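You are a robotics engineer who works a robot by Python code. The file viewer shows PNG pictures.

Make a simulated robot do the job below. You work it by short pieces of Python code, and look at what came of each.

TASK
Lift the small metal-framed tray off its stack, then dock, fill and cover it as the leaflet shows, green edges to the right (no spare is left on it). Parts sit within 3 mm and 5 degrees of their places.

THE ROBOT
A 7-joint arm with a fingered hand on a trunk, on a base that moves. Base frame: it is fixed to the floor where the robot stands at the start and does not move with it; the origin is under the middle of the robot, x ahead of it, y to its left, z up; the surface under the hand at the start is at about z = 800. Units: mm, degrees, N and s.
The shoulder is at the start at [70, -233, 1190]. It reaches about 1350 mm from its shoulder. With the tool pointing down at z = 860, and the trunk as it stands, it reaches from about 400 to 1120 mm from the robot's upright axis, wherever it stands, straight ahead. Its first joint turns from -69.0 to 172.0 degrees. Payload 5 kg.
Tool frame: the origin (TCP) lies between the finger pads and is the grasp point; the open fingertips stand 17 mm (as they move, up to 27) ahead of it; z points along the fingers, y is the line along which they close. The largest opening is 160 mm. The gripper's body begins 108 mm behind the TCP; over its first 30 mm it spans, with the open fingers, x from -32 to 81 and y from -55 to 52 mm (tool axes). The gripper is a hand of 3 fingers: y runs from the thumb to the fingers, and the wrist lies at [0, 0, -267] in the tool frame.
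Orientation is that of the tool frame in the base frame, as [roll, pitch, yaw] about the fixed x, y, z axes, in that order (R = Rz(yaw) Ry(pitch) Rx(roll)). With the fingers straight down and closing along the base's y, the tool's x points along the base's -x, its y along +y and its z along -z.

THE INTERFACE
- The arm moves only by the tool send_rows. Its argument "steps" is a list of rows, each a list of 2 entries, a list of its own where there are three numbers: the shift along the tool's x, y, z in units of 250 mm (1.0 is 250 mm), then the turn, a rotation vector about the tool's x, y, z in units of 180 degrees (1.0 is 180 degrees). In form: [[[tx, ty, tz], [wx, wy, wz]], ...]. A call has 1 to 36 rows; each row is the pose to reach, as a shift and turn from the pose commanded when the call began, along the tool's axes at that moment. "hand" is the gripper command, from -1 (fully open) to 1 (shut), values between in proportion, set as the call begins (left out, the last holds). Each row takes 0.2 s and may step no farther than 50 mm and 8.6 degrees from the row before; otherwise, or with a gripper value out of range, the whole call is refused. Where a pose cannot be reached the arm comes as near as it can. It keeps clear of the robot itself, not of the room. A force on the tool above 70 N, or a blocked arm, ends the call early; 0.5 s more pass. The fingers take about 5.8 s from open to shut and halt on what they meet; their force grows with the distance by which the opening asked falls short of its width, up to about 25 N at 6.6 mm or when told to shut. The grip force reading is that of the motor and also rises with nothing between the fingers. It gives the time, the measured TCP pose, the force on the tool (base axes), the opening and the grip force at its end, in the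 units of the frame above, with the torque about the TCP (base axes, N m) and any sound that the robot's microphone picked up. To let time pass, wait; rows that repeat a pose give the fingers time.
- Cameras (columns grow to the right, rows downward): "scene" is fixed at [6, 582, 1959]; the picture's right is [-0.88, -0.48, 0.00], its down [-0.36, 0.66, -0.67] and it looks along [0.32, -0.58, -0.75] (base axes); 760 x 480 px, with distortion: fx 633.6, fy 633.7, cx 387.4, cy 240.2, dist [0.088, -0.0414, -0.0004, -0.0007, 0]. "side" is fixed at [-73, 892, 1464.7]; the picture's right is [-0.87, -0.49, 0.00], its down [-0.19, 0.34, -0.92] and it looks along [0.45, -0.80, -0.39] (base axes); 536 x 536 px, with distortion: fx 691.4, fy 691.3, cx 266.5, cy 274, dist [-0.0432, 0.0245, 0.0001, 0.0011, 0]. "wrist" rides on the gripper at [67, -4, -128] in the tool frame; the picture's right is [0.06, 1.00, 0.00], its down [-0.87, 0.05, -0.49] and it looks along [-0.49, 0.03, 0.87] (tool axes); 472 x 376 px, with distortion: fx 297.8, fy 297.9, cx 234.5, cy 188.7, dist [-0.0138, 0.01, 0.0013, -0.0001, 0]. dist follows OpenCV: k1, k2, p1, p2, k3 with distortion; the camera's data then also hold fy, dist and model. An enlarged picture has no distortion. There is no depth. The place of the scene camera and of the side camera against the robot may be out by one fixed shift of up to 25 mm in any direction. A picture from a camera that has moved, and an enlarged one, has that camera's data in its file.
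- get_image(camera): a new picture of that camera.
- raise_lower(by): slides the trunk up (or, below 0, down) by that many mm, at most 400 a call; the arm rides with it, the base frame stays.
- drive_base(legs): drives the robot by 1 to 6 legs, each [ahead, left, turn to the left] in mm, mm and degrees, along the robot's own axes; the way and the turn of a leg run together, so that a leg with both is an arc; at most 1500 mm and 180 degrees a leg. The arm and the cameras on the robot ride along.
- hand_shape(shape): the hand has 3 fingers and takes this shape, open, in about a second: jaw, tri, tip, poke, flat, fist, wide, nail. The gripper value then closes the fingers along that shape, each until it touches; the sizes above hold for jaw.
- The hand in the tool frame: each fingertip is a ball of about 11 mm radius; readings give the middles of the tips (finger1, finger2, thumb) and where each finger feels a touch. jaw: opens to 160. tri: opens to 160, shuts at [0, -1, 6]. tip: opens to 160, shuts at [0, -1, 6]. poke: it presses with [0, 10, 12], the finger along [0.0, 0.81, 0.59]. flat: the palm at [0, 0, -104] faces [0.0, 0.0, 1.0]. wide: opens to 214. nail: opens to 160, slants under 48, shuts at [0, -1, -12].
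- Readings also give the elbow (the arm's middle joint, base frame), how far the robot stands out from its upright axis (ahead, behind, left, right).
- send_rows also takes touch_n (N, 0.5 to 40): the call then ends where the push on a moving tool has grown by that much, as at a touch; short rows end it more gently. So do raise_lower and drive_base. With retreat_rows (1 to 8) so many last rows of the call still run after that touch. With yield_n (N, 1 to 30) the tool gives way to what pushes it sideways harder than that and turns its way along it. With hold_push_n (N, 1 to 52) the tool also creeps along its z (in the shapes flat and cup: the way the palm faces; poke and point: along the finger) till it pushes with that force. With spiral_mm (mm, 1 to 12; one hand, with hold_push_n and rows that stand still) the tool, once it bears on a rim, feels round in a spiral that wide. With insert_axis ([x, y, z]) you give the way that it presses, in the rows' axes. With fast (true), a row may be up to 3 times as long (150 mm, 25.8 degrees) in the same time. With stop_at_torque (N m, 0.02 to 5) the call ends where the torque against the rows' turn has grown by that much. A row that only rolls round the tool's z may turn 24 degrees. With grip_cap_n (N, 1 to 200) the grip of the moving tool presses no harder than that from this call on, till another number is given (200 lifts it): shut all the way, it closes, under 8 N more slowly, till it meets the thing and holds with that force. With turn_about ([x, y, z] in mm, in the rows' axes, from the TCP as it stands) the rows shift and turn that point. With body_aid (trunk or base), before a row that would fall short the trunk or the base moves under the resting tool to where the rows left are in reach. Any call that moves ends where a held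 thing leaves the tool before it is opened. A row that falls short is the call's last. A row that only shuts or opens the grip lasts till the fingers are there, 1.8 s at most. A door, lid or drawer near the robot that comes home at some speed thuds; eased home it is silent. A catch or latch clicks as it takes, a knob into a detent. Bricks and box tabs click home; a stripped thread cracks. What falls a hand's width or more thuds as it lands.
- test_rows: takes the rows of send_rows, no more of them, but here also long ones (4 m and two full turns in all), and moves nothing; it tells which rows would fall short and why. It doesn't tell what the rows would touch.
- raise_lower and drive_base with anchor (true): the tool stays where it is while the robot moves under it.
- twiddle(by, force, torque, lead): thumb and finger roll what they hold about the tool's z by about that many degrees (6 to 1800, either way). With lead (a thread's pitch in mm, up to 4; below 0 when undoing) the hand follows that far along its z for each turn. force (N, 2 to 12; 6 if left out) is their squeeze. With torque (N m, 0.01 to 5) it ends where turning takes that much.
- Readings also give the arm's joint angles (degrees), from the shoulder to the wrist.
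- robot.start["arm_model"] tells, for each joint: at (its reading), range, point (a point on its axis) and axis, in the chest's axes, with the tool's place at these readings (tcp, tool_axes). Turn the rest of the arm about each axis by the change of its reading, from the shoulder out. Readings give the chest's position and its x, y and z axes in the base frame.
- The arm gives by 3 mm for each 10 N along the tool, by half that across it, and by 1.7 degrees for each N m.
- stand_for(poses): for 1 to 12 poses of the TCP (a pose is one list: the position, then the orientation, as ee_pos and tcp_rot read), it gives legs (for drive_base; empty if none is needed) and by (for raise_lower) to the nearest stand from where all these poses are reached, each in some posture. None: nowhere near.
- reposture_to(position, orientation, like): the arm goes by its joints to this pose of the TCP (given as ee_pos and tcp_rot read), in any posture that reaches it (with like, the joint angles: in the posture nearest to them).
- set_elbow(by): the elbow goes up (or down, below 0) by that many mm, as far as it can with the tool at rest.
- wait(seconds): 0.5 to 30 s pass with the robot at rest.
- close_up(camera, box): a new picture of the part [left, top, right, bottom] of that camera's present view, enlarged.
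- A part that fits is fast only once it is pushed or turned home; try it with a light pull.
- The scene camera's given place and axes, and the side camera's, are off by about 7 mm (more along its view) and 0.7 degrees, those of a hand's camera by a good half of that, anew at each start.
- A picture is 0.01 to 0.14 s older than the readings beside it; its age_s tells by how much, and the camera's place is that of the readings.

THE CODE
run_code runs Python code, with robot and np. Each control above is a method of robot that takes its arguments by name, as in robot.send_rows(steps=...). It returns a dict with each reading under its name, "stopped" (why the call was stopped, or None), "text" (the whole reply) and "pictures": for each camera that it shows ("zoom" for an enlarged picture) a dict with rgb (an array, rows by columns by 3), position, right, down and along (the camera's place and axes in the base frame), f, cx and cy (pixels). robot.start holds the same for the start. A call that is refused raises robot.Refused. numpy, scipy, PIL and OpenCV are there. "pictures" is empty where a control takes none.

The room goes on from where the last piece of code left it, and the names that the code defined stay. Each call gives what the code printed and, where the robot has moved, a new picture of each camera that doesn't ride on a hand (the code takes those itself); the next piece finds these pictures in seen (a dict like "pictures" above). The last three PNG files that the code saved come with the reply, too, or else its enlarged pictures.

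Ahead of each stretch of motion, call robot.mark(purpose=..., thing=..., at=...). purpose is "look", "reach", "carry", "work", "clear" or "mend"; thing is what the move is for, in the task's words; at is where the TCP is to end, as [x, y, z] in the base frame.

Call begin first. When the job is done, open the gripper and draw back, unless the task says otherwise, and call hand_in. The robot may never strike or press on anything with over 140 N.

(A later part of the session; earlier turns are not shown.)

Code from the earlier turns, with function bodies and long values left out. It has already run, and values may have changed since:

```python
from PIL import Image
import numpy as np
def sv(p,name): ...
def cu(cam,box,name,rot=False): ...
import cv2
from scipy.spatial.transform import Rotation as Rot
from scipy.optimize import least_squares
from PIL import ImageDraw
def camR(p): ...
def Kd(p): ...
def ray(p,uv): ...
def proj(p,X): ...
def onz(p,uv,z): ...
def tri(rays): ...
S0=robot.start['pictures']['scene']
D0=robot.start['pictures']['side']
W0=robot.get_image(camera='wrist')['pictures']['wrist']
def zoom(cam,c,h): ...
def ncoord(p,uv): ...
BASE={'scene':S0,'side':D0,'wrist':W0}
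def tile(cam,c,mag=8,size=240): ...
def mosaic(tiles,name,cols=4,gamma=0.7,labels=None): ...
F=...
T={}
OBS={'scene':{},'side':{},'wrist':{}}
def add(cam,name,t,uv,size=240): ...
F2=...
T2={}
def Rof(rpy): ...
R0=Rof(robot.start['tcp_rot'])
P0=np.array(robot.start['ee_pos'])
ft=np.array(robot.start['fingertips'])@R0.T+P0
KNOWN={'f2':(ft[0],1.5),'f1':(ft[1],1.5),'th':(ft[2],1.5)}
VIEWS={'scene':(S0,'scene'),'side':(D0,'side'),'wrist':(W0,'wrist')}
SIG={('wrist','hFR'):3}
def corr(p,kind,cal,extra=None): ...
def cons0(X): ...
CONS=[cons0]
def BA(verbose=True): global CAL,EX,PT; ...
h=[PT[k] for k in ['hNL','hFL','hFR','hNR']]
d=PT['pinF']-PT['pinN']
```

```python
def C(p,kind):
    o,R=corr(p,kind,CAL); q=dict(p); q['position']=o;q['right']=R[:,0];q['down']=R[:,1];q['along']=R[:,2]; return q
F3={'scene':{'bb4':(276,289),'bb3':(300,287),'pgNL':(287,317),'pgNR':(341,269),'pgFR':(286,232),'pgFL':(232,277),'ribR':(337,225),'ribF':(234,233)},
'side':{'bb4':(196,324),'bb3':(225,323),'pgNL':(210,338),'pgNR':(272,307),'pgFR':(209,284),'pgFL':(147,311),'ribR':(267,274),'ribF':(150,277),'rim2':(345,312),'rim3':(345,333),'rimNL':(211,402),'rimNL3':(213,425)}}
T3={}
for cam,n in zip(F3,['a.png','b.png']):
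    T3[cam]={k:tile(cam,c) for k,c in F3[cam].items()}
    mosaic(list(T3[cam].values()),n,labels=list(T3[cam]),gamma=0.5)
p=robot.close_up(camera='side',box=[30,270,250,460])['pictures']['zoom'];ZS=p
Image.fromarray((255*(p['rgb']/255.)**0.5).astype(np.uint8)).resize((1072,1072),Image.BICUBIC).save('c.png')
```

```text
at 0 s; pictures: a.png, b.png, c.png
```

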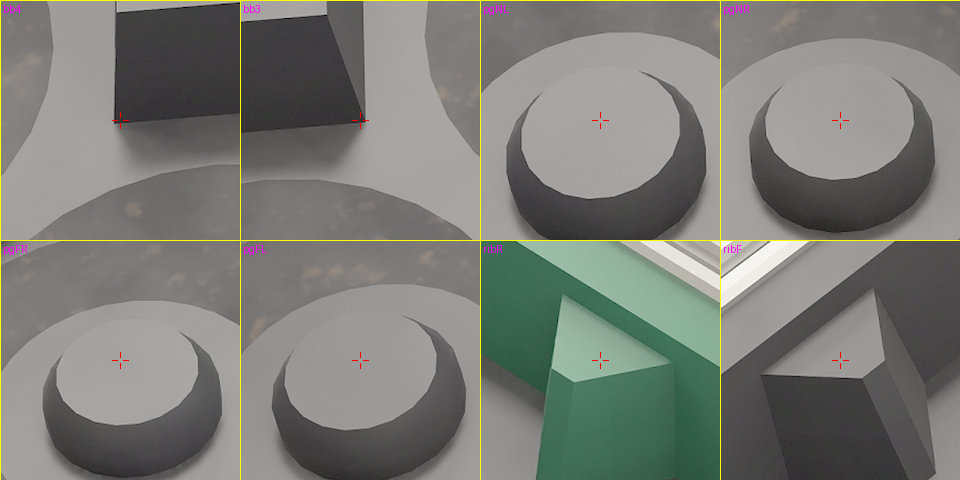

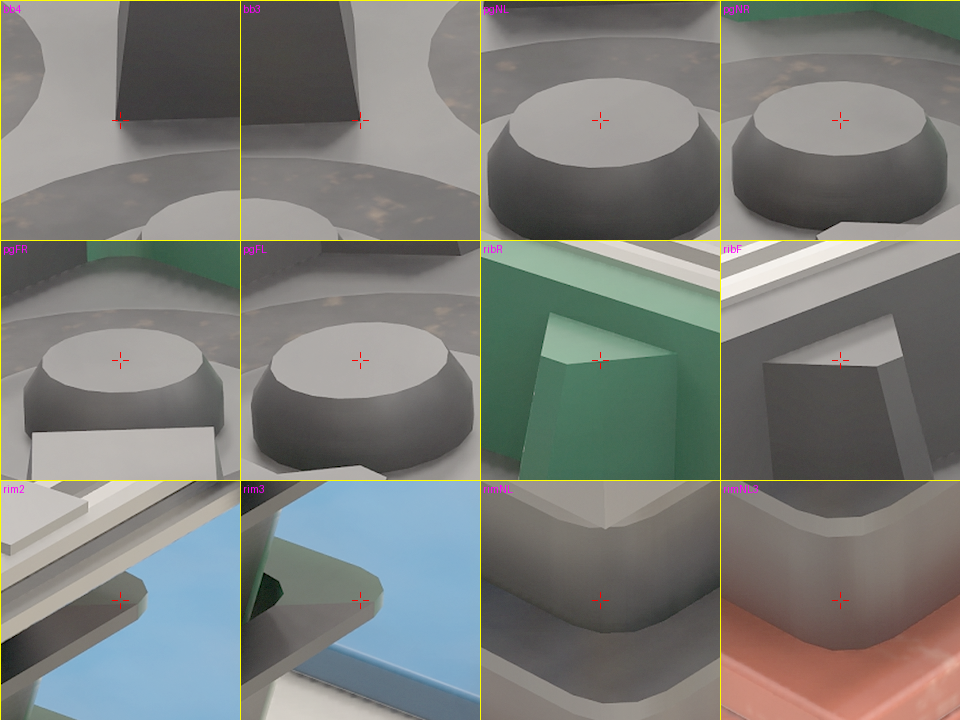

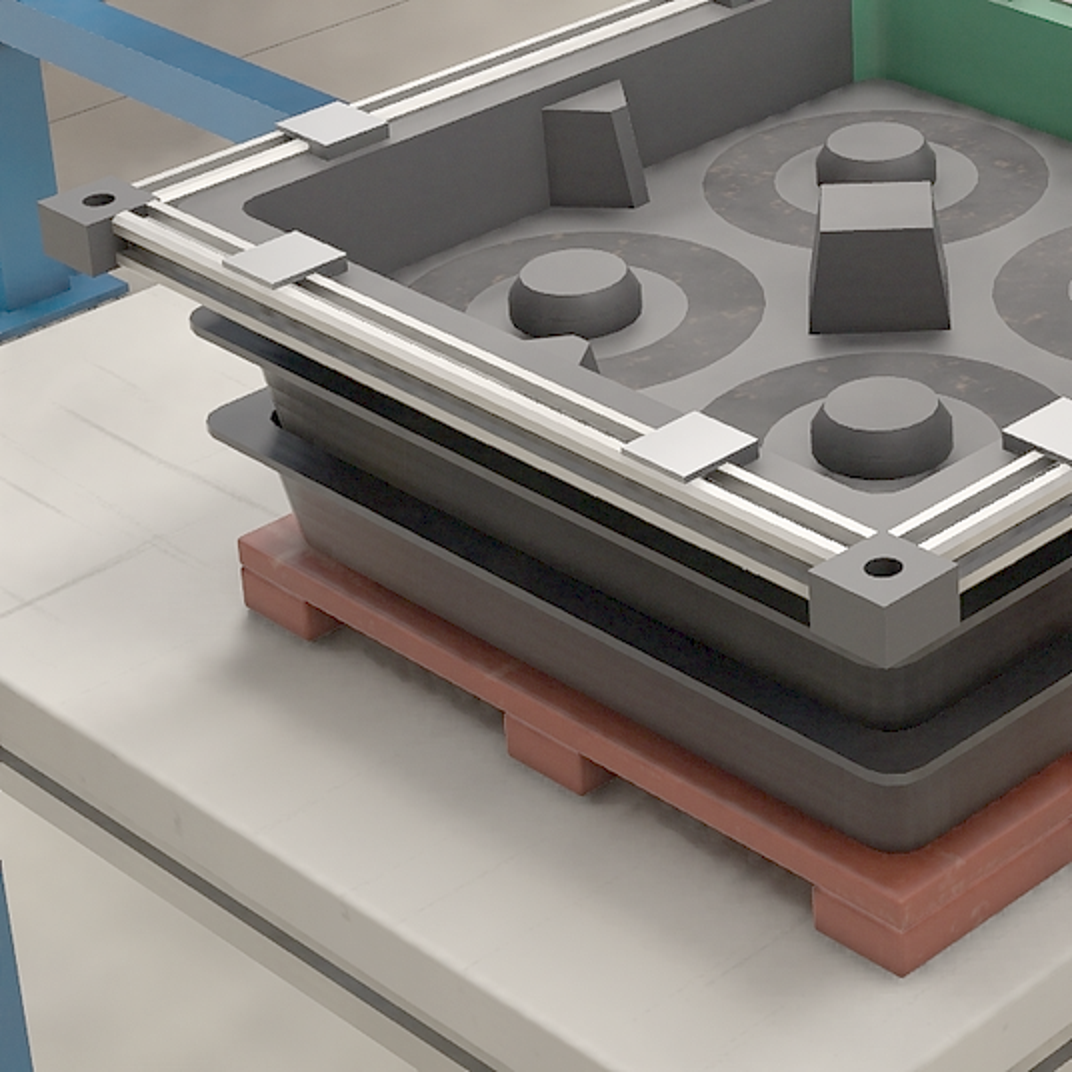

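```python
def t2(k,a,b,TT=None):
    TT=TT or T3
    return tri([ray(C(TT['scene'][k],'scene'),np.array(a)%240),ray(C(TT['side'][k],'side'),np.array(b)%240)])
SC=np.array([535.26,-11.74,0]);SY=-10.70;DC=np.array([472.29,-468.71,0]);DY=-10.76
def Rz(a): return Rot.from_euler('z',a,degrees=True).as_matrix()
def loc(X,c=SC,y=SY): return (X-c)@Rz(y)
for k,a,b in [('bb4',(114.5,124),(116,122)),('bb3',(365,121),(360,120)),('pgNL',(600.5,132.5),(604,123)),('pgNR',(839.5,121),(840,118.5)),('pgFR',(127,372),(122.5,360.5)),('pgFL',(360.5,371),(359.5,360)),('ribR',(576,382),(567,364)),('ribR',(671,363),(677,354)),('ribF',(862,378),(878,366)),('ribF',(761,375),(763,363))]:
    X,e=t2(k,a,b);print(k,loc(X),e)
# sizes
def wid(cam,t,px,X): 
    q=C(t,cam); return px/q['f']*((X-q['position'])@q['along'])
print('hole',wid('side',T['side']['hNL'],67,PT['hNL']),'pin',wid('side',T['side']['pinN'],42,PT['pinN']),'tip',wid('side',T['side']['pinN'],13,PT['pinN']))
X,e=t2('pgNR',(839.5,121),(840,118.5));print('peg',wid('side',T3['side']['pgNR'],171,X),wid('side',T3['side']['pgNR'],215,X))
q=C(ZS,'side')
Xb=onz(q,(905/2,975/2),800);print('pallet corner',loc(Xb))
for z in range(820,845,4): print(z,proj(q,[Xb[0],Xb[1],z])*2)
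Xc=onz(q,(886/2,603/2),967.2);print(loc(Xc))
for z in range(936,950,2): print(z,proj(q,[Xc[0],Xc[1],z])*2)
# tool orientation: yaw = direction of tool y relative to base y
def Rdown(psi): return Rz(psi)@np.diag([-1.,1,-1])
def rel(P,R,Pt,Rt):
    return [list(map(float,R.T@(np.array(Pt)-P)/250)),list(map(float,Rot.from_matrix(R.T@Rt).as_rotvec()/np.pi))]
for psi in [SY+45,SY-45,SY+135,SY-135]:
    pts=[SC+[0,0,1100],SC+[0,0,935],SC+[0,0,1010],DC+[0,0,1010],DC+[0,0,840]]
    r=robot.test_rows(steps=[rel(P0,R0,p,Rdown(psi)) for p in pts])
    print(psi,r['text'])
```

```text
bb4 [  0.07  35.66 916.91] [0.0, 0.0]
bb3 [-35.5   -0.32 917.22] [0.1, 0.1]
pgNL [-76.87  76.98 932.9 ] [0.0, 0.0]
pgNR [-76.96 -77.01 933.21] [0.0, 0.0]
pgFR [ 76.91 -76.99 933.15] [0.1, 0.1]
pgFL [ 76.49  77.35 933.38] [0.0, 0.0]
ribR [  -4.04 -138.36  955.25] [0.2, 0.2]
ribR [ -19.53 -159.3   955.43] [0.2, 0.2]
ribF [137.71   3.92 955.38] [0.1, 0.1]
ribF [159.14  19.84 955.31] [0.0, 0.0]
hole 11.417939928512716 pin 9.976779482700715 tip 3.0880507922645073
peg 37.52782296641656 47.18410489929567
pallet corner [-168.98  165.69  800.  ]
820 [[903.4  921.91]]
824 [[903.08 911.19]]
828 [[902.75 900.45]]
832 [[902.43 889.67]]
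836 [[902.1  878.86]]
840 [[901.78 868.02]]
844 [[901.45 857.14]]
[-205.8   205.44  967.2 ]
936 [[888.99 698.98]]
938 [[888.8 692.9]]
940 [[888.61 686.81]]
942 [[888.42 680.71]]
944 [[888.23 674.61]]
946 [[888.04 668.49]]
948 [[887.85 662.36]]
34.3 would fall short: row 1, 2, 3, 4 (row 1: joint 2, 5 at its end (1 is at the shoulder); short by 72.0 mm and 5.0 degrees; another posture of the arm reaches the last pose; with body_aid the robot looks for a place from which the rows are in reach)
fingertips at the last pose, as now bent (base frame): [[408.0, -402.0, 834.0], [433.0, -385.0, 834.0], [523.0, -544.0, 837.0]]
-55.7 would fall short: row 1, 2, 3, 4 (row 1: joint 2, 5 at its end (1 is at the shoulder); short by 72.0 mm and 9.0 degrees; another posture of the arm reaches the last pose; with body_aid the robot looks for a place from which the rows are in reach)
fingertips at the last pose, as now bent (base frame): [[537.0, -404.0, 835.0], [554.0, -429.0, 835.0], [395.0, -519.0, 837.0]]
124.3 would fall short: row 1, 2, 3, 4 (row 1: joint 2, 5 at its end (1 is at the shoulder); short by 74.0 mm and 20.0 degrees; another posture of the arm reaches the last pose; with body_aid the robot looks for a place from which the rows are in reach)
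fingertips at the last pose, as now bent (base frame): [[406.0, -531.0, 835.0], [389.0, -506.0, 835.0], [547.0, -416.0, 837.0]]
-145.7 would fall short: row 1, 2, 3, 4, 5 (row 1: joint 5, 7 at its end (1 is at the shoulder); short by 175.0 mm and 54.0 degrees; another posture of the arm reaches the last pose; with body_aid the robot looks for a place from which the rows are in reach)
fingertips at the last pose, as now bent (base frame): [[535.0, -533.0, 835.0], [510.0, -550.0, 835.0], [420.0, -392.0, 836.0]]
at 0 s; pictures: scene, side
```

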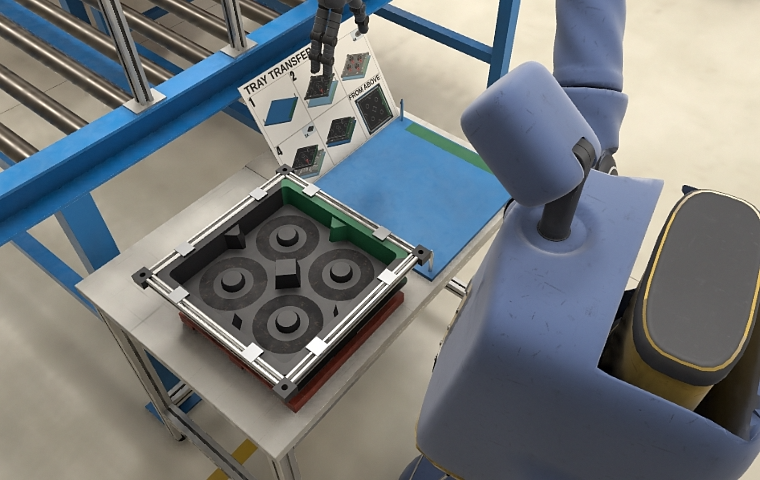

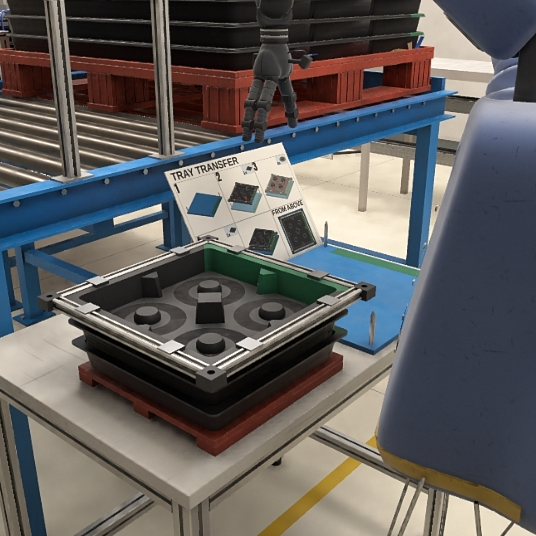

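```python
AM=robot.start['arm_model']
Aat=np.array(AM['at']);Arng=np.array(AM['range']);Apt=np.array(AM['point']);Aax=np.array(AM['axis']);Aax/=np.linalg.norm(Aax,axis=1)[:,None]
CH0=np.array(robot.start['chest position']);CA0=np.array(robot.start['chest axes'])
def rv(a,t):
    K=np.array([[0,-a[2],a[1]],[a[2],0,-a[0]],[-a[1],a[0],0]]);return np.eye(3)+np.sin(t)*K+(1-np.cos(t))*K@K
def FK(q,ch=CH0,ca=CA0):
    R=ca.T.copy();t=np.array(ch,float);pts=[];axs=[]
    for i in range(7):
        pts.append(R@Apt[i]+t);axs.append(R@Aax[i])
        Ri=rv(Aax[i],np.radians(q[i]-Aat[i]));ti=Apt[i]-Ri@Apt[i]
        t=R@ti+t;R=R@Ri
    return R@np.array(AM['tcp'])+t,R@np.array(AM['tool_axes']).T,np.array(pts),np.array(axs)
q0=np.array(robot.start['joint angles'])
P,R,pts,axs=FK(q0);print(P,R,pts)
mid=Arng.mean(1);half=(Arng[:,1]-Arng[:,0])/2
def IK(Pt,Rt,q,ch=CH0,ca=CA0,it=150,k=0.3):
    q=np.array(q,float)
    for n in range(it):
        P,R,pts,axs=FK(q,ch,ca)
        e=np.r_[(Pt-P)/300,Rot.from_matrix(Rt@R.T).as_rotvec()]
        J=np.vstack([np.cross(axs,P-pts).T/300,axs.T])
        Ji=J.T@np.linalg.inv(J@J.T+1e-4*np.eye(6))
        u=(q-mid)/half; g=-k*u**5/half*60*(n<it-10)
        dq=Ji@e+(np.eye(7)-Ji@J)@g
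        dq*=min(1,0.15/ (np.abs(dq).max()+1e-9))
        q=np.clip(q+np.degrees(dq),Arng[:,0],Arng[:,1])
    P,R,pts,axs=FK(q,ch,ca)
    return q,np.linalg.norm(Pt-P),np.min(half-np.abs(q-mid)),pts[3]
for dz in [0,150,250,330]:
  for psi in [34.3,-55.7]:
    print('dz',dz,'psi',psi)
    for p in [SC+[0,0,1080],SC+[0,0,935],SC+[-60,90,980],DC+[0,0,1010],DC+[0,0,835],DC+[-90,-60,835]]:
        q,e,m,el=IK(p,Rdown(psi),q0,CH0+[0,0,dz]);print('  ',p.round(),q.round(),round(e,1),round(m,1),el.round())
```

```text
[ 654.25 -452.98 1169.38] [[-1.  0.  0.]
 [ 0.  1. -0.]
 [-0. -0. -1.]] [[  70.8  -144.21 1190.74]
 [  70.81 -232.21 1190.72]
 [ 109.2  -342.68 1311.92]
 [ 234.98 -589.82 1593.25]
 [ 609.41 -406.69 1506.01]
 [ 653.34 -451.98 1436.09]
 [ 653.51 -452.21 1381.09]]
dz 0 psi 34.3
   [ 535.  -12. 1080.] [-48. 147.  75. 127. -69.  32.  69.] 48.0 0.0 [ 443. -508. 1511.]
   [535. -12. 935.] [-63. 147.  73. 131. -70.  15.  72.] 59.1 0.0 [ 513. -508. 1405.]
   [475.  78. 980.] [-58. 147.  78. 133. -66.  20.  85.] 120.0 0.0 [ 492. -507. 1444.]
   [ 472. -469. 1010.] [ -3. 127.   4. 136. -62.  25.  20.] 0.0 8.3 [ 125. -678. 1530.]
   [ 472. -469.  835.] [-24. 120.   4. 136. -55.   4.  20.] 0.0 8.3 [ 221. -716. 1436.]
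   [ 382. -529.  835.] [  0. 119. -24. 140. -54.   2.  10.] 0.0 3.8 [ 104. -733. 1446.]
dz 0 psi -55.7
   [ 535.  -12. 1080.] [-49. 147.  76. 127. -70.  32. 159.] 47.9 0.0 [ 445. -507. 1508.]
   [535. -12. 935.] [-63. 147.  74. 131. -70.  15. 162.] 59.0 0.0 [ 514. -508. 1403.]
   [475.  78. 980.] [-59. 147.  79. 133. -67.  20. 172.] 120.9 0.0 [ 495. -507. 1438.]
   [ 472. -469. 1010.] [ -3. 127.   4. 136. -62.  25. 110.] 0.0 8.3 [ 125. -679. 1529.]
   [ 472. -469.  835.] [-24. 120.   4. 136. -55.   4. 110.] 0.0 8.3 [ 221. -717. 1435.]
   [ 382. -529.  835.] [  0. 118. -24. 140. -54.   2. 100.] 0.0 3.8 [ 104. -733. 1445.]
dz 150 psi 34.3
   [ 535.  -12. 1080.] [-63. 147.  73. 131. -70.  15.  72.] 59.7 0.0 [ 514. -508. 1551.]
   [535. -12. 935.] [-66. 147.  62. 130. -62.  -0.  71.] 118.9 0.0 [ 525. -510. 1523.]
   [475.  78. 980.] [-66. 147.  71. 134. -65.   3.  86.] 171.9 0.0 [ 524. -508. 1529.]
   [ 472. -469. 1010.] [-20. 121.   3. 136. -56.   7.  21.] 0.0 7.8 [ 207. -712. 1602.]
   [ 472. -469.  835.] [-49. 120.   9. 130. -44.  -9.  17.] 0.0 14.3 [ 309. -717. 1501.]
   [ 382. -529.  835.] [-21. 105. -16. 134. -52. -13.   5.] 0.0 10.5 [ 153. -777. 1455.]
dz 150 psi -55.7
   [ 535.  -12. 1080.] [-64. 147.  74. 131. -70.  15. 162.] 59.6 0.0 [ 515. -508. 1549.]
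   [535. -12. 935.] [-66. 147.  62. 130. -62.  -0. 161.] 119.1 0.0 [ 525. -510. 1523.]
   [475.  78. 980.] [-66. 147.  71. 134. -66.   2. 172.] 174.5 0.0 [ 524. -508. 1529.]
   [ 472. -469. 1010.] [-20. 121.   4. 136. -56.   7. 111.] 0.0 7.8 [ 207. -713. 1601.]
   [ 472. -469.  835.] [-49. 120.  10. 130. -45.  -9. 107.] 0.0 14.3 [ 307. -718. 1499.]
   [ 382. -529.  835.] [-21. 105. -16. 134. -52. -13.  95.] 0.0 10.5 [ 152. -778. 1453.]
dz 250 psi 34.3
   [ 535.  -12. 1080.] [-66. 147.  66. 130. -65.   4.  72.] 96.2 0.0 [ 524. -509. 1626.]
   [535. -12. 935.] [-66. 147.  53. 128. -54.  -9.  69.] 185.1 0.0 [ 525. -513. 1618.]
   [475.  78. 980.] [-66. 147.  62. 133. -59.  -8.  84.] 230.0 0.0 [ 525. -510. 1623.]
   [ 472. -469. 1010.] [-36. 119.   7. 133. -51.  -3.  19.] 0.0 10.7 [ 262. -723. 1640.]
   [ 472. -469.  835.] [-64. 125.  11. 123. -32. -14.  15.] 0.0 1.8 [ 381. -689. 1550.]
   [ 382. -529.  835.] [-52. 107.   1. 127. -40. -19.   2.] 0.0 14.0 [ 221. -770. 1510.]
dz 250 psi -55.7
   [ 535.  -12. 1080.] [-66. 147.  66. 130. -65.   4. 162.] 96.4 0.0 [ 524. -509. 1626.]
   [535. -12. 935.] [-66. 147.  53. 128. -54.  -9. 159.] 185.4 0.0 [ 525. -513. 1618.]
   [475.  78. 980.] [-66. 147.  62. 133. -60.  -8. 172.] 232.6 0.0 [ 525. -510. 1624.]
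   [ 472. -469. 1010.] [-36. 119.   7. 133. -51.  -3. 109.] 0.0 10.7 [ 262. -723. 1639.]
   [ 472. -469.  835.] [-64. 125.  11. 123. -33. -14. 105.] 0.0 1.7 [ 379. -691. 1548.]
   [ 382. -529.  835.] [-52. 106.   2. 127. -40. -19.  92.] 0.0 14.0 [ 220. -771. 1509.]
dz 330 psi 34.3
   [ 535.  -12. 1080.] [-66. 147.  58. 129. -59.  -3.  70.] 139.7 0.0 [ 525. -511. 1701.]
   [535. -12. 935.] [-66. 147.  47. 125. -48. -14.  67.] 250.7 0.0 [ 525. -515. 1695.]
   [475.  78. 980.] [-66. 147.  56. 131. -55. -15.  82.] 288.5 0.0 [ 525. -512. 1700.]
   [ 472. -469. 1010.] [-49. 120.   9. 129. -44. -10.  17.] 0.0 14.6 [ 312. -716. 1678.]
   [ 472. -469.  835.] [-66. 135.   6. 118. -18. -15.  18.] 103.0 0.0 [ 450. -629. 1648.]
   [ 382. -529.  835.] [-66. 119.   2. 121. -21. -19.   4.] 54.1 0.0 [ 336. -723. 1598.]
dz 330 psi -55.7
   [ 535.  -12. 1080.] [-66. 147.  58. 129. -59.  -3. 160.] 140.0 0.0 [ 525. -511. 1701.]
   [535. -12. 935.] [-66. 147.  47. 125. -48. -14. 157.] 251.1 0.0 [ 525. -515. 1695.]
   [475.  78. 980.] [-66. 147.  56. 131. -55. -15. 172.] 289.6 0.0 [ 525. -512. 1700.]
   [ 472. -469. 1010.] [-50. 120.  10. 129. -44. -10. 107.] 0.0 14.6 [ 311. -717. 1677.]
   [ 472. -469.  835.] [-66. 135.   6. 118. -18. -15. 108.] 103.2 0.0 [ 449. -629. 1648.]
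   [ 382. -529.  835.] [-66. 119.   3. 121. -21. -19.  94.] 54.3 0.0 [ 335. -723. 1597.]
at 0 s; pictures: none, as the robot has not moved
```

```python
import time
r=robot.stand_for(poses=[list(map(float,p))+[180,0,180+34.3-360] for p in [SC+[0,0,1080],SC+[0,0,935],SC+[-60,90,980],SC+[-60,90,860],SC+[90,60,860],DC+[0,0,1010],DC+[0,0,835],DC+[-90,-60,835],DC+[60,-90,835]]])
print(r['text'])
PS=[SC+[0,0,1080],SC+[-60,90,1000],SC+[-60,90,860],SC+[90,60,860],DC+[0,0,1010],DC+[-90,-60,835],DC+[-60,90,835],DC+[60,-90,835]]
t=time.time()
for dz in [-150,0]:
  for dx,dy in [(0,200),(0,300),(-100,100),(-100,200),(-200,0),(-200,100),(-200,200),(-300,0),(-300,150)]:
    out=[IK(p,Rdown(34.3),q0,CH0+[dx,dy,dz],it=50) for p in PS]
    print(dx,dy,dz,[ (round(o[2]) if o[1]<1 else -round(o[1])) for o in out],out[2][0].round())
print(time.time()-t)
```

```text
legs: []
by: 0.0
0 200 -150 [3, 2, 1, 0, 10, 18, 10, 21] [-41. 146.  61. 142. -59.  25.  70.]
0 300 -150 [6, 7, 1, 7, 10, 18, 19, 21] [-32. 137.  48. 143. -59.  25.  58.]
-100 100 -150 [-30, -50, -51, -73, 11, 21, 13, 19] [-56. 147.  73. 125. -70.  24.  65.]
-100 200 -150 [-3, -4, -3, -17, 10, 20, 20, 19] [-46. 147.  59. 129. -63.  25.  58.]
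-200 0 -150 [-138, -161, -159, -212, 7, 19, 14, 13] [-60. 147.  73. 109. -72.  24.  59.]
-200 100 -150 [-73, -84, -76, -131, 8, 20, 17, 15] [-59. 147.  70. 112. -73.  24.  53.]
-200 200 -150 [-29, -25, -16, -59, 8, 20, 19, 15] [-51. 147.  60. 116. -68.  26.  47.]
-300 0 -150 [-210, -215, -206, -292, 2, 15, 9, 7] [-62. 147.  70.  97. -73.  25.  49.]
-300 150 -150 [-117, -102, -83, -179, 3, 17, 14, 8] [-60. 147.  66.  99. -75.  25.  39.]
0 200 0 [7, 0, -6, -3, 19, 24, 11, 30] [-60. 147.  59. 142. -62.   4.  70.]
0 300 0 [11, 0, 0, 6, 19, 28, 20, 30] [-50. 140.  43. 144. -56.   4.  58.]
-100 100 0 [-14, -51, -78, -94, 19, 22, 13, 25] [-66. 147.  68. 126. -68.   8.  66.]
-100 200 0 [3, -3, -7, -17, 19, 30, 20, 26] [-61. 147.  57. 130. -62.   9.  59.]
-200 0 0 [-113, -159, -190, -235, 14, 24, 15, 16] [-66. 147.  68. 111. -67.  12.  61.]
-200 100 0 [-44, -76, -101, -150, 16, 27, 21, 18] [-66. 147.  66. 114. -68.  12.  55.]
-200 200 0 [-5, -16, -19, -68, 16, 28, 24, 19] [-64. 147.  58. 116. -64.  12.  48.]
-300 0 0 [-176, -207, -233, -308, 8, 18, 10, 9] [-66. 147.  65.  99. -66.  16.  51.]
-300 150 0 [-70, -83, -102, -190, 11, 22, 17, 9] [-66. 147.  62. 101. -67.  15.  41.]
1.6405692100524902
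at 0 s; pictures: scene, side
```

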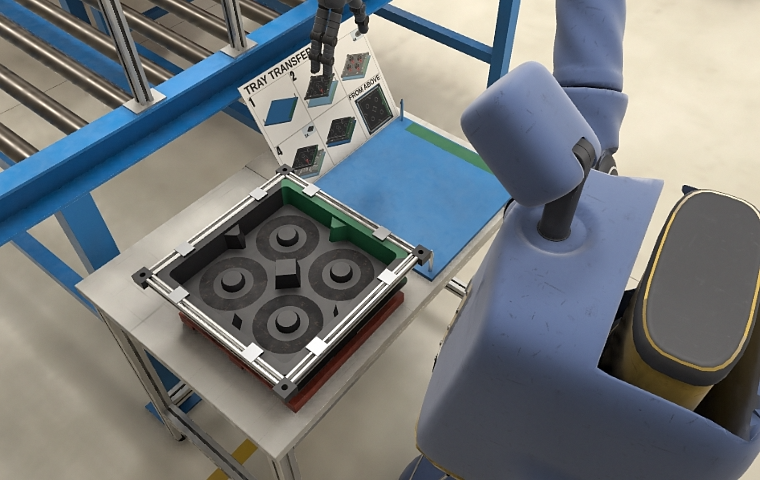

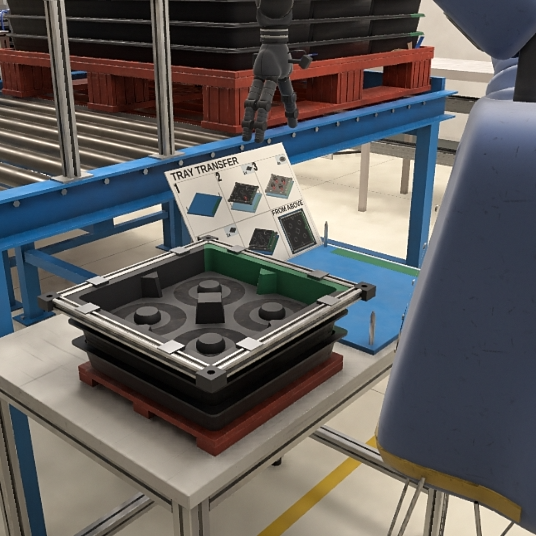

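```python
rng=np.random.default_rng(0)
def allIK(p,R,ch=CH0,ca=CA0,n=40):
    sols=[]
    for i in range(n):
        q,e,m,el=IK(p,R,mid+half*rng.uniform(-.9,.9,7),ch,ca,it=80)
        if e<1 and np.linalg.norm(Rot.from_matrix(FK(q,ch,ca)[1]@R.T).as_rotvec())<0.01 and not any(np.abs(q-s[0]).max()<15 for s in sols): sols.append((q,m,el))
    return sorted(sols,key=lambda s:-s[1])
for dz in [0,200,340]:
  for p in [SC+[0,0,935],SC+[-60,90,1000],DC+[0,0,835],P0]:
    print(dz,p)
    for q,m,el in allIK(p,Rdown(34.3),CH0+[0,0,dz])[:5]: print('    ',q.round(),round(m,1),el.round())
```

```text
0 [535.26 -11.74 935.  ]
     [ 124.   21. -114.  130.  -62.   17.   72.] 13.6 [ 526. -404. 1474.]
0 [ 475.26   78.26 1000.  ]
     [ 129.   13. -106.  130.  -59.   24.   85.] 13.7 [ 509. -320. 1533.]
0 [ 472.29 -468.71  835.  ]
     [-24. 120.   4. 136. -55.   4.  20.] 8.3 [ 221. -716. 1437.]
     [124. -10. 127. 136.  46.   5.  29.] 8.1 [ 546. -164. 1485.]
0 [ 657.1 -459.8 1163.4]
     [-18. 139.  21. 108. -68.  42.   9.] 7.6 [ 236. -588. 1595.]
     [147. -16. 126. 109.  56.  46.  56.] 7.3 [ 392. -110. 1637.]
     [ 156.   49. -145.  106.  -82.   37.    6.] 2.1 [ 258. -639. 1532.]
200 [535.26 -11.74 935.  ]
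     [ 103.   19. -120.  126.  -62.   -4.   69.] 18.0 [ 603. -381. 1496.]
200 [ 475.26   78.26 1000.  ]
     [ 110.    7. -115.  129.  -60.    2.   83.] 14.9 [ 603. -271. 1569.]
200 [ 472.29 -468.71  835.  ]
     [101.  -8. 133. 126.  50. -14.  37.] 14.5 [ 626. -179. 1468.]
     [ 67.  78. -93. 125. -71. -18.  10.] 12.5 [ 209. -775. 1331.]
     [-57. 122.  10. 127. -38. -12.  16.] 9.4 [ 344. -705. 1527.]
     [ 45.  78. -68. 125. -77. -19.   9.] 6.9 [ 191. -773. 1292.]
200 [ 657.1 -459.8 1163.4]
     [-32. 131.  23. 115. -60.  24.  17.] 15.9 [ 303. -646. 1694.]
     [133. -14. 130. 116.  49.  27.  50.] 8.6 [ 492. -121. 1747.]
     [ 134.   60. -133.  113.  -79.   18.   13.] 5.1 [ 308. -704. 1586.]
340 [535.26 -11.74 935.  ]
     [  87.   19. -120.  117.  -63.  -16.   61.] 20.9 [ 611. -385. 1487.]
340 [ 475.26   78.26 1000.  ]
     [  95.    7. -119.  122.  -63.  -11.   78.] 21.3 [ 632. -265. 1557.]
340 [ 472.29 -468.71  835.  ]
     [ 54.  72. -93. 114. -58. -25.   1.] 26.0 [ 235. -756. 1407.]
     [ 40.  72. -76. 114. -63. -26.  -1.] 21.4 [ 211. -756. 1378.]
     [ 85. -10. 134. 115.  50. -22.  47.] 13.2 [ 624. -164. 1455.]
     [  -4.   -7.   35.  116.  -10. -109. -150.] 5.9 [  59. -185.  970.]
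340 [ 657.1 -459.8 1163.4]
     [-45. 130.  23. 114. -52.  13.  18.] 17.1 [ 360. -654. 1766.]
     [120. -13. 132. 115.  48.  14.  50.] 10.2 [ 561. -135. 1790.]
     [ 115.   63. -125.  113.  -75.    6.   13.] 9.4 [ 335. -719. 1632.]
at 0 s; pictures: none, as the robot has not moved
```

```python
qa=np.array([100,19,-120,122,-62,-4,65.])
PS=[SC+[0,0,1120],SC+[-60,90,1000],SC+[-60,90,860],SC+[90,60,860],DC+[0,0,1030],DC+[-90,-60,1000],DC+[-90,-60,835],DC+[-60,90,835],DC+[60,-90,835],DC+[60,-90,1000]]
for dz in [150,200,250,300,340]:
    out=[IK(p,Rdown(34.3),qa,CH0+[0,0,dz],it=100) for p in PS]
    print(dz,[ (round(o[2]) if o[1]<1 else -round(o[1])) for o in out],out[4][0].round(),out[5][0].round(),out[6][0].round())
print('post',tri([ray(C(S0,'scene'),(235,55)),ray(C(T2['wrist']['p2'],'wrist'),(615-480,604-480))]))
for dz in [300]:
  ch=CH0+[0,0,dz]
  for psi in [34.3,-55.7]:
    qe=IK(SC+[0,0,1130],Rdown(psi),qa,ch)[0]
    for nm,qs in [('free',q0),('anchor',IK(P0,R0,q0,ch)[0])]:
        print(nm,psi,qs.round(),qe.round())
        for s in np.linspace(0,1,9):
            P,R,pts,_=FK(qs+(qe-qs)*s,ch);print('   ',P.round(),R[:,2],pts[3].round())
```

```text
150 [14, 14, 19, 22, -22, 4, 11, 4, 10, -23] [ 131.   80. -127.  136.  -84.    7.   19.] [  3. 118. -24. 140. -56.   4.  10.] [ 53.  93. -78. 133. -70. -15.   4.]
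200 [14, 15, 22, 22, -7, 5, 14, 8, 15, 0] [ 116.   81. -119.  135.  -84.    1.   19.] [ 15. 103. -31. 139. -70.  -3.   9.] [ 52.  90. -84. 130. -65. -19.   1.]
250 [14, 17, 21, 22, 2, 7, 18, 12, 19, 4] [ 104.   81. -113.  133.  -82.   -5.   17.] [ 43.  96. -60. 137. -76.  -9.   7.] [ 49.  88. -86. 126. -59. -22.  -2.]
300 [15, 19, 20, 21, 6, 10, 22, 17, 23, 9] [  93.   81. -109.  131.  -78.  -10.   15.] [ 52.  93. -75. 134. -72. -14.   4.] [ 44.  85. -86. 122. -54. -24.  -5.]
340 [16, 22, 20, 21, 10, 13, 25, 21, 26, 13] [  85.   80. -106.  129.  -74.  -13.   13.] [ 53.  92. -81. 131. -68. -17.   2.] [ 39.  82. -85. 119. -50. -25.  -8.]
post (array([ 939.55, -422.11, 1073.63]), [2.0, 2.0])
free 34.3 [-18. 139.  22. 108. -69.  42.  44.] [ 113.   20. -118.  129.  -62.    5.   72.]
    [ 654. -453. 1469.] [ 0. -0. -1.] [ 235. -590. 1893.]
    [ 588. -578. 1422.] [ 0.1   0.15 -0.98] [ 115. -696. 1807.]
    [ 554. -593. 1318.] [ 0.16  0.34 -0.93] [  60. -766. 1670.]
    [ 567. -506. 1217.] [ 0.15  0.52 -0.84] [  87. -794. 1527.]
    [ 596. -349. 1163.] [ 0.06  0.65 -0.76] [ 186. -779. 1421.]
    [ 601. -176. 1154.] [-0.07  0.67 -0.74] [ 325. -724. 1386.]
    [ 571.  -41. 1157.] [-0.18  0.56 -0.81] [ 460. -634. 1431.]
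    [ 533.   17. 1144.] [-0.17  0.32 -0.93] [ 552. -519. 1543.]
    [ 535.  -12. 1130.] [ 0.  0. -1.] [ 574. -388. 1688.]
anchor 34.3 [-41. 130.  23. 115. -55.  16.  52.] [ 113.   20. -118.  129.  -62.    5.   72.]
    [ 657. -460. 1163.] [-0.  0. -1.] [ 343. -654. 1746.]
    [ 593. -566. 1170.] [ 0.08  0.09 -0.99] [ 200. -735. 1708.]
    [ 548. -560. 1118.] [ 0.13  0.26 -0.96] [ 113. -783. 1601.]
    [ 549. -454. 1065.] [ 0.15  0.47 -0.87] [ 112. -793. 1468.]
    [ 572. -290. 1053.] [ 0.08  0.63 -0.77] [ 194. -767. 1364.]
    [ 574. -122. 1082.] [-0.05  0.69 -0.73] [ 329. -706. 1331.]
    [ 544.   -1. 1113.] [-0.17  0.59 -0.79] [ 467. -618. 1387.]
    [ 516.   38. 1122.] [-0.17  0.35 -0.92] [ 560. -510. 1518.]
    [ 535.  -12. 1130.] [ 0.  0. -1.] [ 574. -388. 1688.]
free -55.7 [-18. 139.  22. 108. -69.  42.  44.] [ 112.   20. -116.  129.  -63.    5.  161.]
    [ 654. -453. 1469.] [ 0. -0. -1.] [ 235. -590. 1893.]
    [ 588. -577. 1422.] [ 0.1   0.14 -0.98] [ 116. -695. 1808.]
    [ 553. -595. 1318.] [ 0.16  0.33 -0.93] [  61. -765. 1672.]
    [ 564. -509. 1217.] [ 0.15  0.51 -0.84] [  86. -794. 1529.]
    [ 593. -355. 1162.] [ 0.06  0.64 -0.77] [ 183. -780. 1422.]
    [ 600. -184. 1152.] [-0.07  0.66 -0.75] [ 321. -725. 1384.]
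    [ 571.  -49. 1154.] [-0.18  0.55 -0.82] [ 456. -637. 1426.]
    [ 535.   13. 1143.] [-0.17  0.31 -0.93] [ 551. -523. 1534.]
    [ 535.  -12. 1130.] [ 0. -0. -1.] [ 577. -393. 1678.]
anchor -55.7 [-41. 130.  23. 115. -55.  16.  52.] [ 112.   20. -116.  129.  -63.    5.  161.]
    [ 657. -460. 1163.] [-0.  0. -1.] [ 343. -654. 1746.]
    [ 593. -567. 1170.] [ 0.07  0.09 -0.99] [ 201. -735. 1709.]
    [ 547. -561. 1119.] [ 0.13  0.26 -0.96] [ 114. -782. 1602.]
    [ 547. -458. 1065.] [ 0.14  0.46 -0.88] [ 111. -793. 1470.]
    [ 569. -297. 1051.] [ 0.08  0.62 -0.78] [ 191. -768. 1365.]
    [ 572. -130. 1078.] [-0.05  0.68 -0.74] [ 324. -708. 1330.]
    [ 545.   -9. 1110.] [-0.17  0.58 -0.79] [ 463. -621. 1382.]
    [ 517.   33. 1121.] [-0.17  0.34 -0.92] [ 558. -514. 1509.]
    [ 535.  -12. 1130.] [ 0. -0. -1.] [ 577. -393. 1678.]
at 0 s; pictures: none, as the robot has not moved
```

```python
def show(r):
    global LAST
    LAST=r
    print('stop:',r['stopped'],'| t',r['time_s'],'pos',r['ee_pos'],'rot',r['tcp_rot'],'F',r['wrist_force'],'T',r['torque'],'w',r['gripper_width'],'gf',r['gripper_force'],'q',r['joint angles'])
    for k in r:
        if k not in ['stopped','text','time_s','ee_pos','tcp_rot','wrist_force','torque','gripper_width','gripper_force','shape','fingertips','joint angles','elbow','trunk travel left (down, up)','robot x, y, heading','stands out','chest position','chest axes','pictures']: print('   ',k,r[k])
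def rpy(R): return [float(a) for a in Rot.from_matrix(R).as_euler('xyz',degrees=True)]
def fl(a): return [float(x) for x in a]
robot.mark(purpose='reach',thing='metal-framed tray',at=fl(SC+[0,0,949]))
r=robot.raise_lower(by=320);show(r)
Pt=SC+[0,0,1110];Rt=Rdown(34.3)
qe=IK(Pt,Rt,qa,np.array(r['chest position']),np.array(r['chest axes']))[0];print(qe)
r=robot.reposture_to(position=fl(Pt),orientation=rpy(Rt),like=fl(qe));show(r)
print(r['text'])
Pc,Rc=Pt.copy(),Rt.copy()
W1=robot.get_image(camera='wrist')['pictures']['wrist'];sv(W1,'a.png')
```

```text
stop: None | t 4.3 pos [657.1, -459.8, 1483.1] rot [179.9, -0.1, 180.0] F [-0.4, -0.5, -0.2] T [0.01, -0.03, 0.01] w 160.0 gf 0.0 q [-17.6, 139.0, 22.4, 108.5, -69.0, 41.8, 44.3]
[ 109.23   18.87 -118.59  128.1   -61.68    1.39   70.67]
stop: None | t 15.9 pos [535.6, -11.0, 1110.2] rot [179.9, 0.0, -145.8] F [0.2, -0.5, -0.1] T [0.05, 0.0, -0.05] w 160.1 gf 0.0 q [107.4, 19.4, -115.9, 128.5, -64.5, 0.8, 71.4]
time_s: 15.9
ee_pos: [535.6, -11.0, 1110.2]
tcp_rot: [179.9, 0.0, -145.8]
wrist_force: [0.2, -0.5, -0.1]
torque: [0.05, 0.0, -0.05]
gripper_width: 160.1
gripper_force: 0.0
shape: jaw
fingertips: [[15.1, 90.2, 6.1], [-15.4, 89.4, 5.8], [-0.1, -91.8, 5.4]]
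joint angles: [107.4, 19.4, -115.9, 128.5, -64.5, 0.8, 71.4]
elbow: [593.2, -386.4, 1654.5]
trunk travel left (down, up): [-900.0, 40.0]
robot x, y, heading: [-2.7, -3.9, -0.3]
stands out: [678.0, 280.0, 280.0, 484.0]
chest position: [7.0, -3.3, 1510.3]
chest axes: [[1.0, 0.0, -0.0044], [0.0, 1.0, 0.0025], [0.0044, -0.0025, 1.0]]
at 16 s; pictures: scene, side, a.png
```

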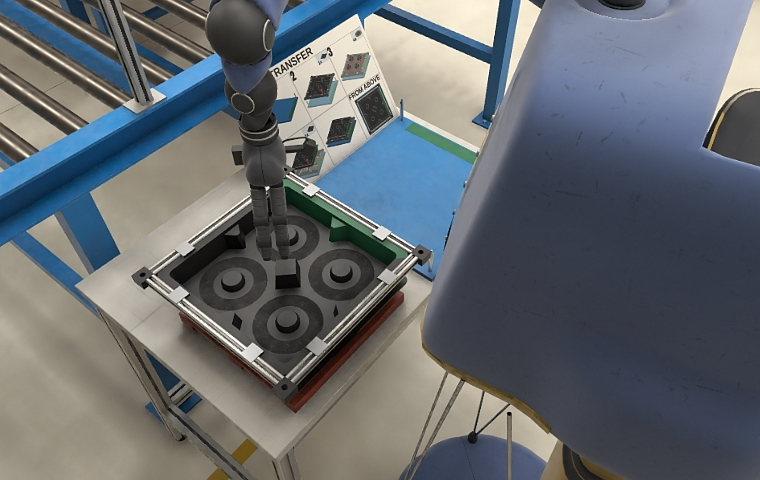

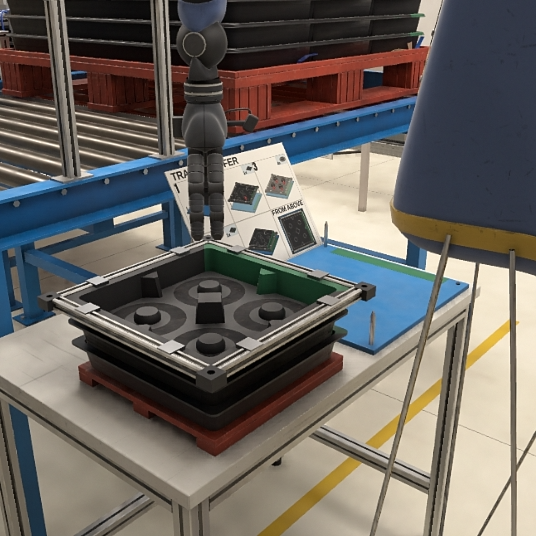

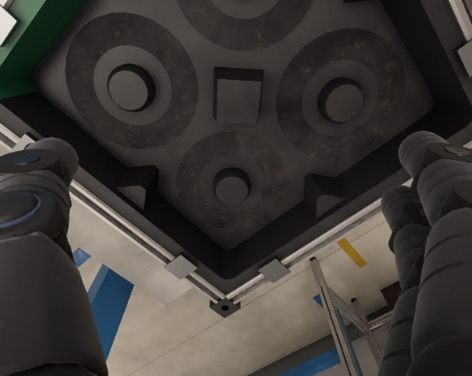

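```python
for k,a,b in [('pgNL',(600.5,132.5),(604,123)),('pgNR',(839.5,121),(840,118.5)),('pgFR',(127,372),(122.5,360.5)),('pgFL',(360.5,371),(359.5,360))]:
    add('scene',k,T3['scene'][k],a);add('side',k,T3['side'][k],b)
def ptile(cam,X,mag=8,size=240,base=None):
    b=base or robot.get_image(camera=cam)['pictures'][cam]
    return tile(cam,proj(C(b,cam),X)[0],mag,size)
ks=['b1','b2','b3','b4','hFL','pgFL','pgFR','pgNL']
TW={k:ptile('wrist',PT[k],8 if k[0]!='p' else 5,base=W1) for k in ks}
mosaic(list(TW.values()),'a.png',labels=ks,gamma=0.5)
R1=Rof(LAST['tcp_rot']);P1=np.array(LAST['ee_pos']);ft1=np.array(LAST['fingertips'])@R1.T+P1
TS=[ptile('scene',ft1[0]),ptile('scene',ft1[1]),ptile('side',ft1[0]),ptile('side',ft1[1])]
boltNR=DC+Rz(DY)@[-192,-192,0]+[0,0,814]
TS+=[ptile('side',boltNR),ptile('scene',PT['pinN']),ptile('scene',PT['pinF']),ptile('side',PT['pinF'])]
mosaic(TS,'b.png',gamma=0.5)
p=cu('scene',[335,25,385,85],'c.png')
```

```text
Traceback (most recent call last):
  File "code16", line 8, in <module>
    TW={k:ptile('wrist',PT[k],8 if k[0]!='p' else 5,base=W1) for k in ks}
                        ~~^^^
KeyError: 'pgFL'
at 16 s; pictures: 120_zoom.png, 121_zoom.png, 122_zoom.png
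```

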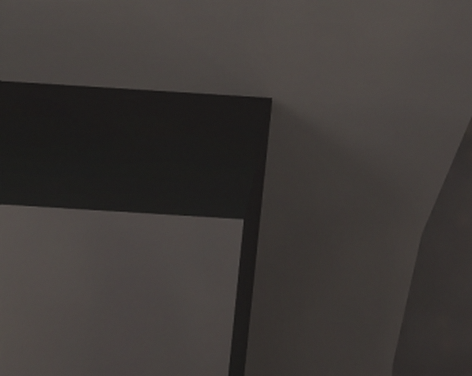

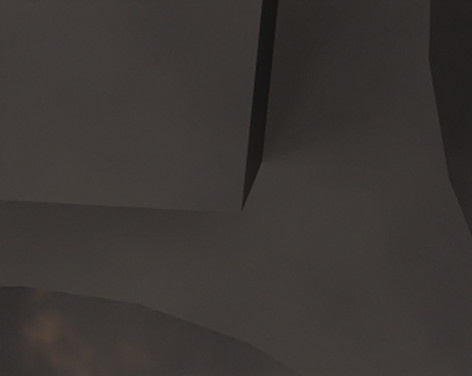

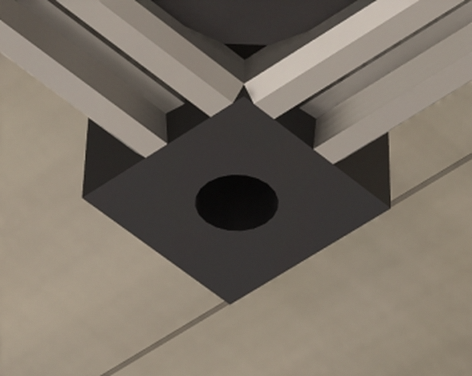

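```python
BA(False)
TW={k:ptile('wrist',PT[k],8 if k[0]!='p' else 4.5,base=W1) for k in ks}
mosaic(list(TW.values()),'a.png',labels=ks,gamma=0.5)
R1=Rof(LAST['tcp_rot']);P1=np.array(LAST['ee_pos']);ft1=np.array(LAST['fingertips'])@R1.T+P1
TS=[ptile('scene',ft1[0]),ptile('scene',ft1[1]),ptile('side',ft1[0]),ptile('side',ft1[1])]
boltNR=DC+Rz(DY)@[-192,-192,0]+[0,0,814]
TS+=[ptile('side',boltNR),ptile('scene',PT['pinN']),ptile('scene',PT['pinF']),ptile('side',PT['pinF'])]
mosaic(TS,'b.png',gamma=0.5)
p=cu('scene',[335,25,385,85],'c.png')
```

```text
at 16 s; pictures: a.png, b.png, c.png
```

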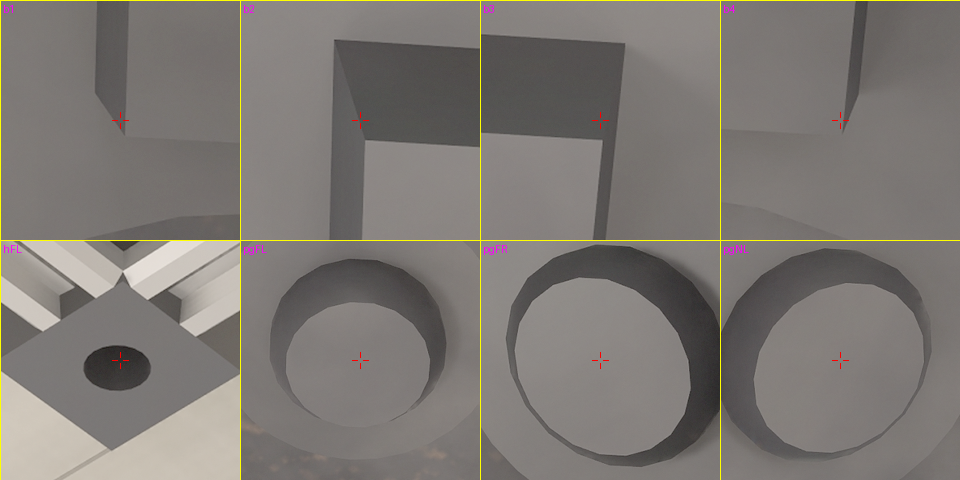

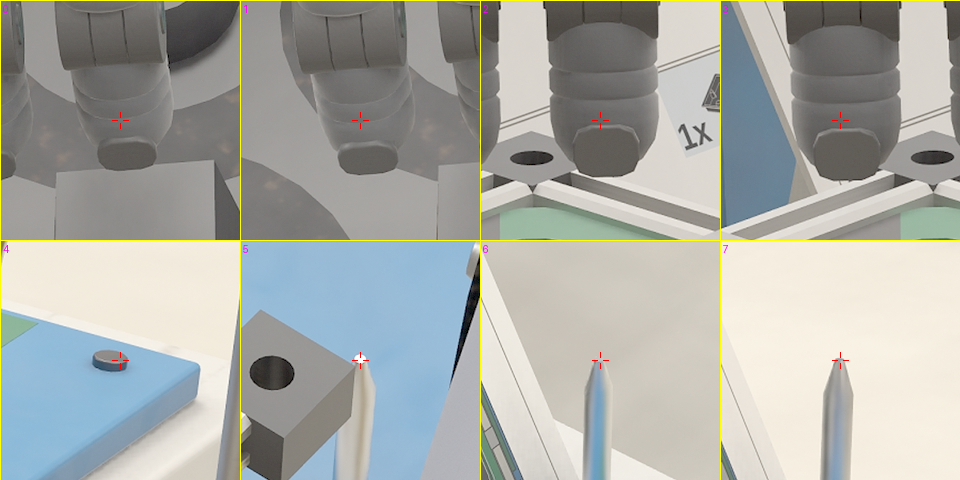

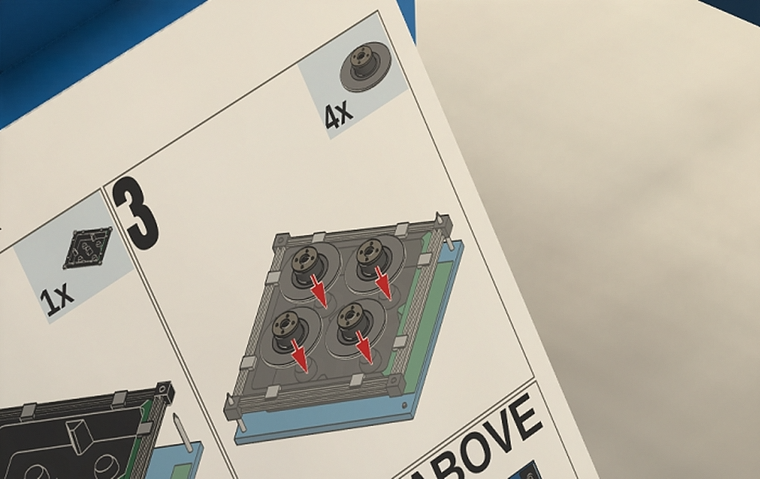

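```python
VIEWS['w1']=(W1,'wrist')
for k,uv in dict(b1=(125,136),b2=(365.5,140),b3=(602.5,140),b4=(842,135.5),hFL=(117,368),pgFL=(358,365),pgFR=(602.5,368),pgNL=(839,369)).items(): add('w1',k,TW[k],uv)
for k in ['pgFL','pgFR','pgNL']: SIG[('w1',k)]=2
add('scene','f1b',TS[0],(125,122));add('scene','f2b',TS[1],(365,125));add('side','f1b',TS[2],(604,128));add('side','f2b',TS[3],(845,130))
KNOWN['f1b']=(ft1[0],1.2);KNOWN['f2b']=(ft1[1],1.2)
for c in ['scene','side']:
    for k in ['f1b','f2b']: SIG[(c,k)]=2
BA(False);print(CAL,EX)
def summ():
    global SC,SY,DC,DY
    h=[PT[k] for k in ['hNL','hFL','hFR','hNR']]
    c=np.mean(h,0);d=h[2]-h[0];SC=c*[1,1,0];SY=np.degrees(np.arctan2(d[1],d[0]))+45
    print('stack',c,SY,np.linalg.norm(d))
    d=PT['pinF']-PT['pinN'];c=(PT['pinF']+PT['pinN'])/2;DC=c*[1,1,0];DY=np.degrees(np.arctan2(d[1],d[0]))+45
    print('dock',c,DY,np.linalg.norm(d),PT['s1'],PT['dockNLb'])
    print('boss',np.mean([PT[k] for k in ['b1','b2','b3','b4']],0))
summ()
for k in KNOWN: print(k,PT[k]-KNOWN[k][0])
pts=[SC+[0,0,949],SC+[0,0,1010],DC+[0,0,1010],DC+[0,0,846],DC+[0,0,1010],SC+[0,0,1010],SC+[-60,90,900],SC+[90,60,900],DC+[-90,-60,1000],DC+[-90,-60,850],DC+[60,-90,850]]
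print(robot.test_rows(steps=[rel(Pc,Rc,p,Rdown(SY+45)) for p in pts])['text'])
```

```text
{'scene': array([ 3.36,  5.24, -3.07, -0.86,  0.33,  0.27]), 'side': array([-2.2 , -3.02,  7.56, -0.01,  0.12, -0.16]), 'wrist': array([-3.2 ,  0.43, -0.05, -0.09,  0.02,  0.18]), 'shift': array([-13.8 ,   4.44,  -8.14])} {'wrist': array([-0.06,  0.09,  0.12, -0.02, -0.  ,  0.05]), 'w1': array([-0.06, -0.07, -0.12,  0.01,  0.  , -0.03])}
stack [535.6  -10.73 968.6 ] -10.86433773244552 542.5021583181871
dock [ 471.87 -467.79  884.83] -10.883669729807359 542.4368839446963 [ 598.05 -660.07  812.85] [ 305.74 -224.23  801.06]
boss [535.54 -10.66 956.64]
f2 [-0.54  0.95  0.55]
f1 [-0.18  0.31  0.42]
th [ 0.18 -0.37  0.8 ]
f1b [ 0.12  0.08 -0.43]
f2b [-0.12  0.35 -0.67]
every row is in reach
fingertips at the last pose, as now bent (base frame): [[469.0, -492.0, 844.0], [494.0, -475.0, 844.0], [584.0, -634.0, 845.0]]
at 16 s; pictures: scene, side
```

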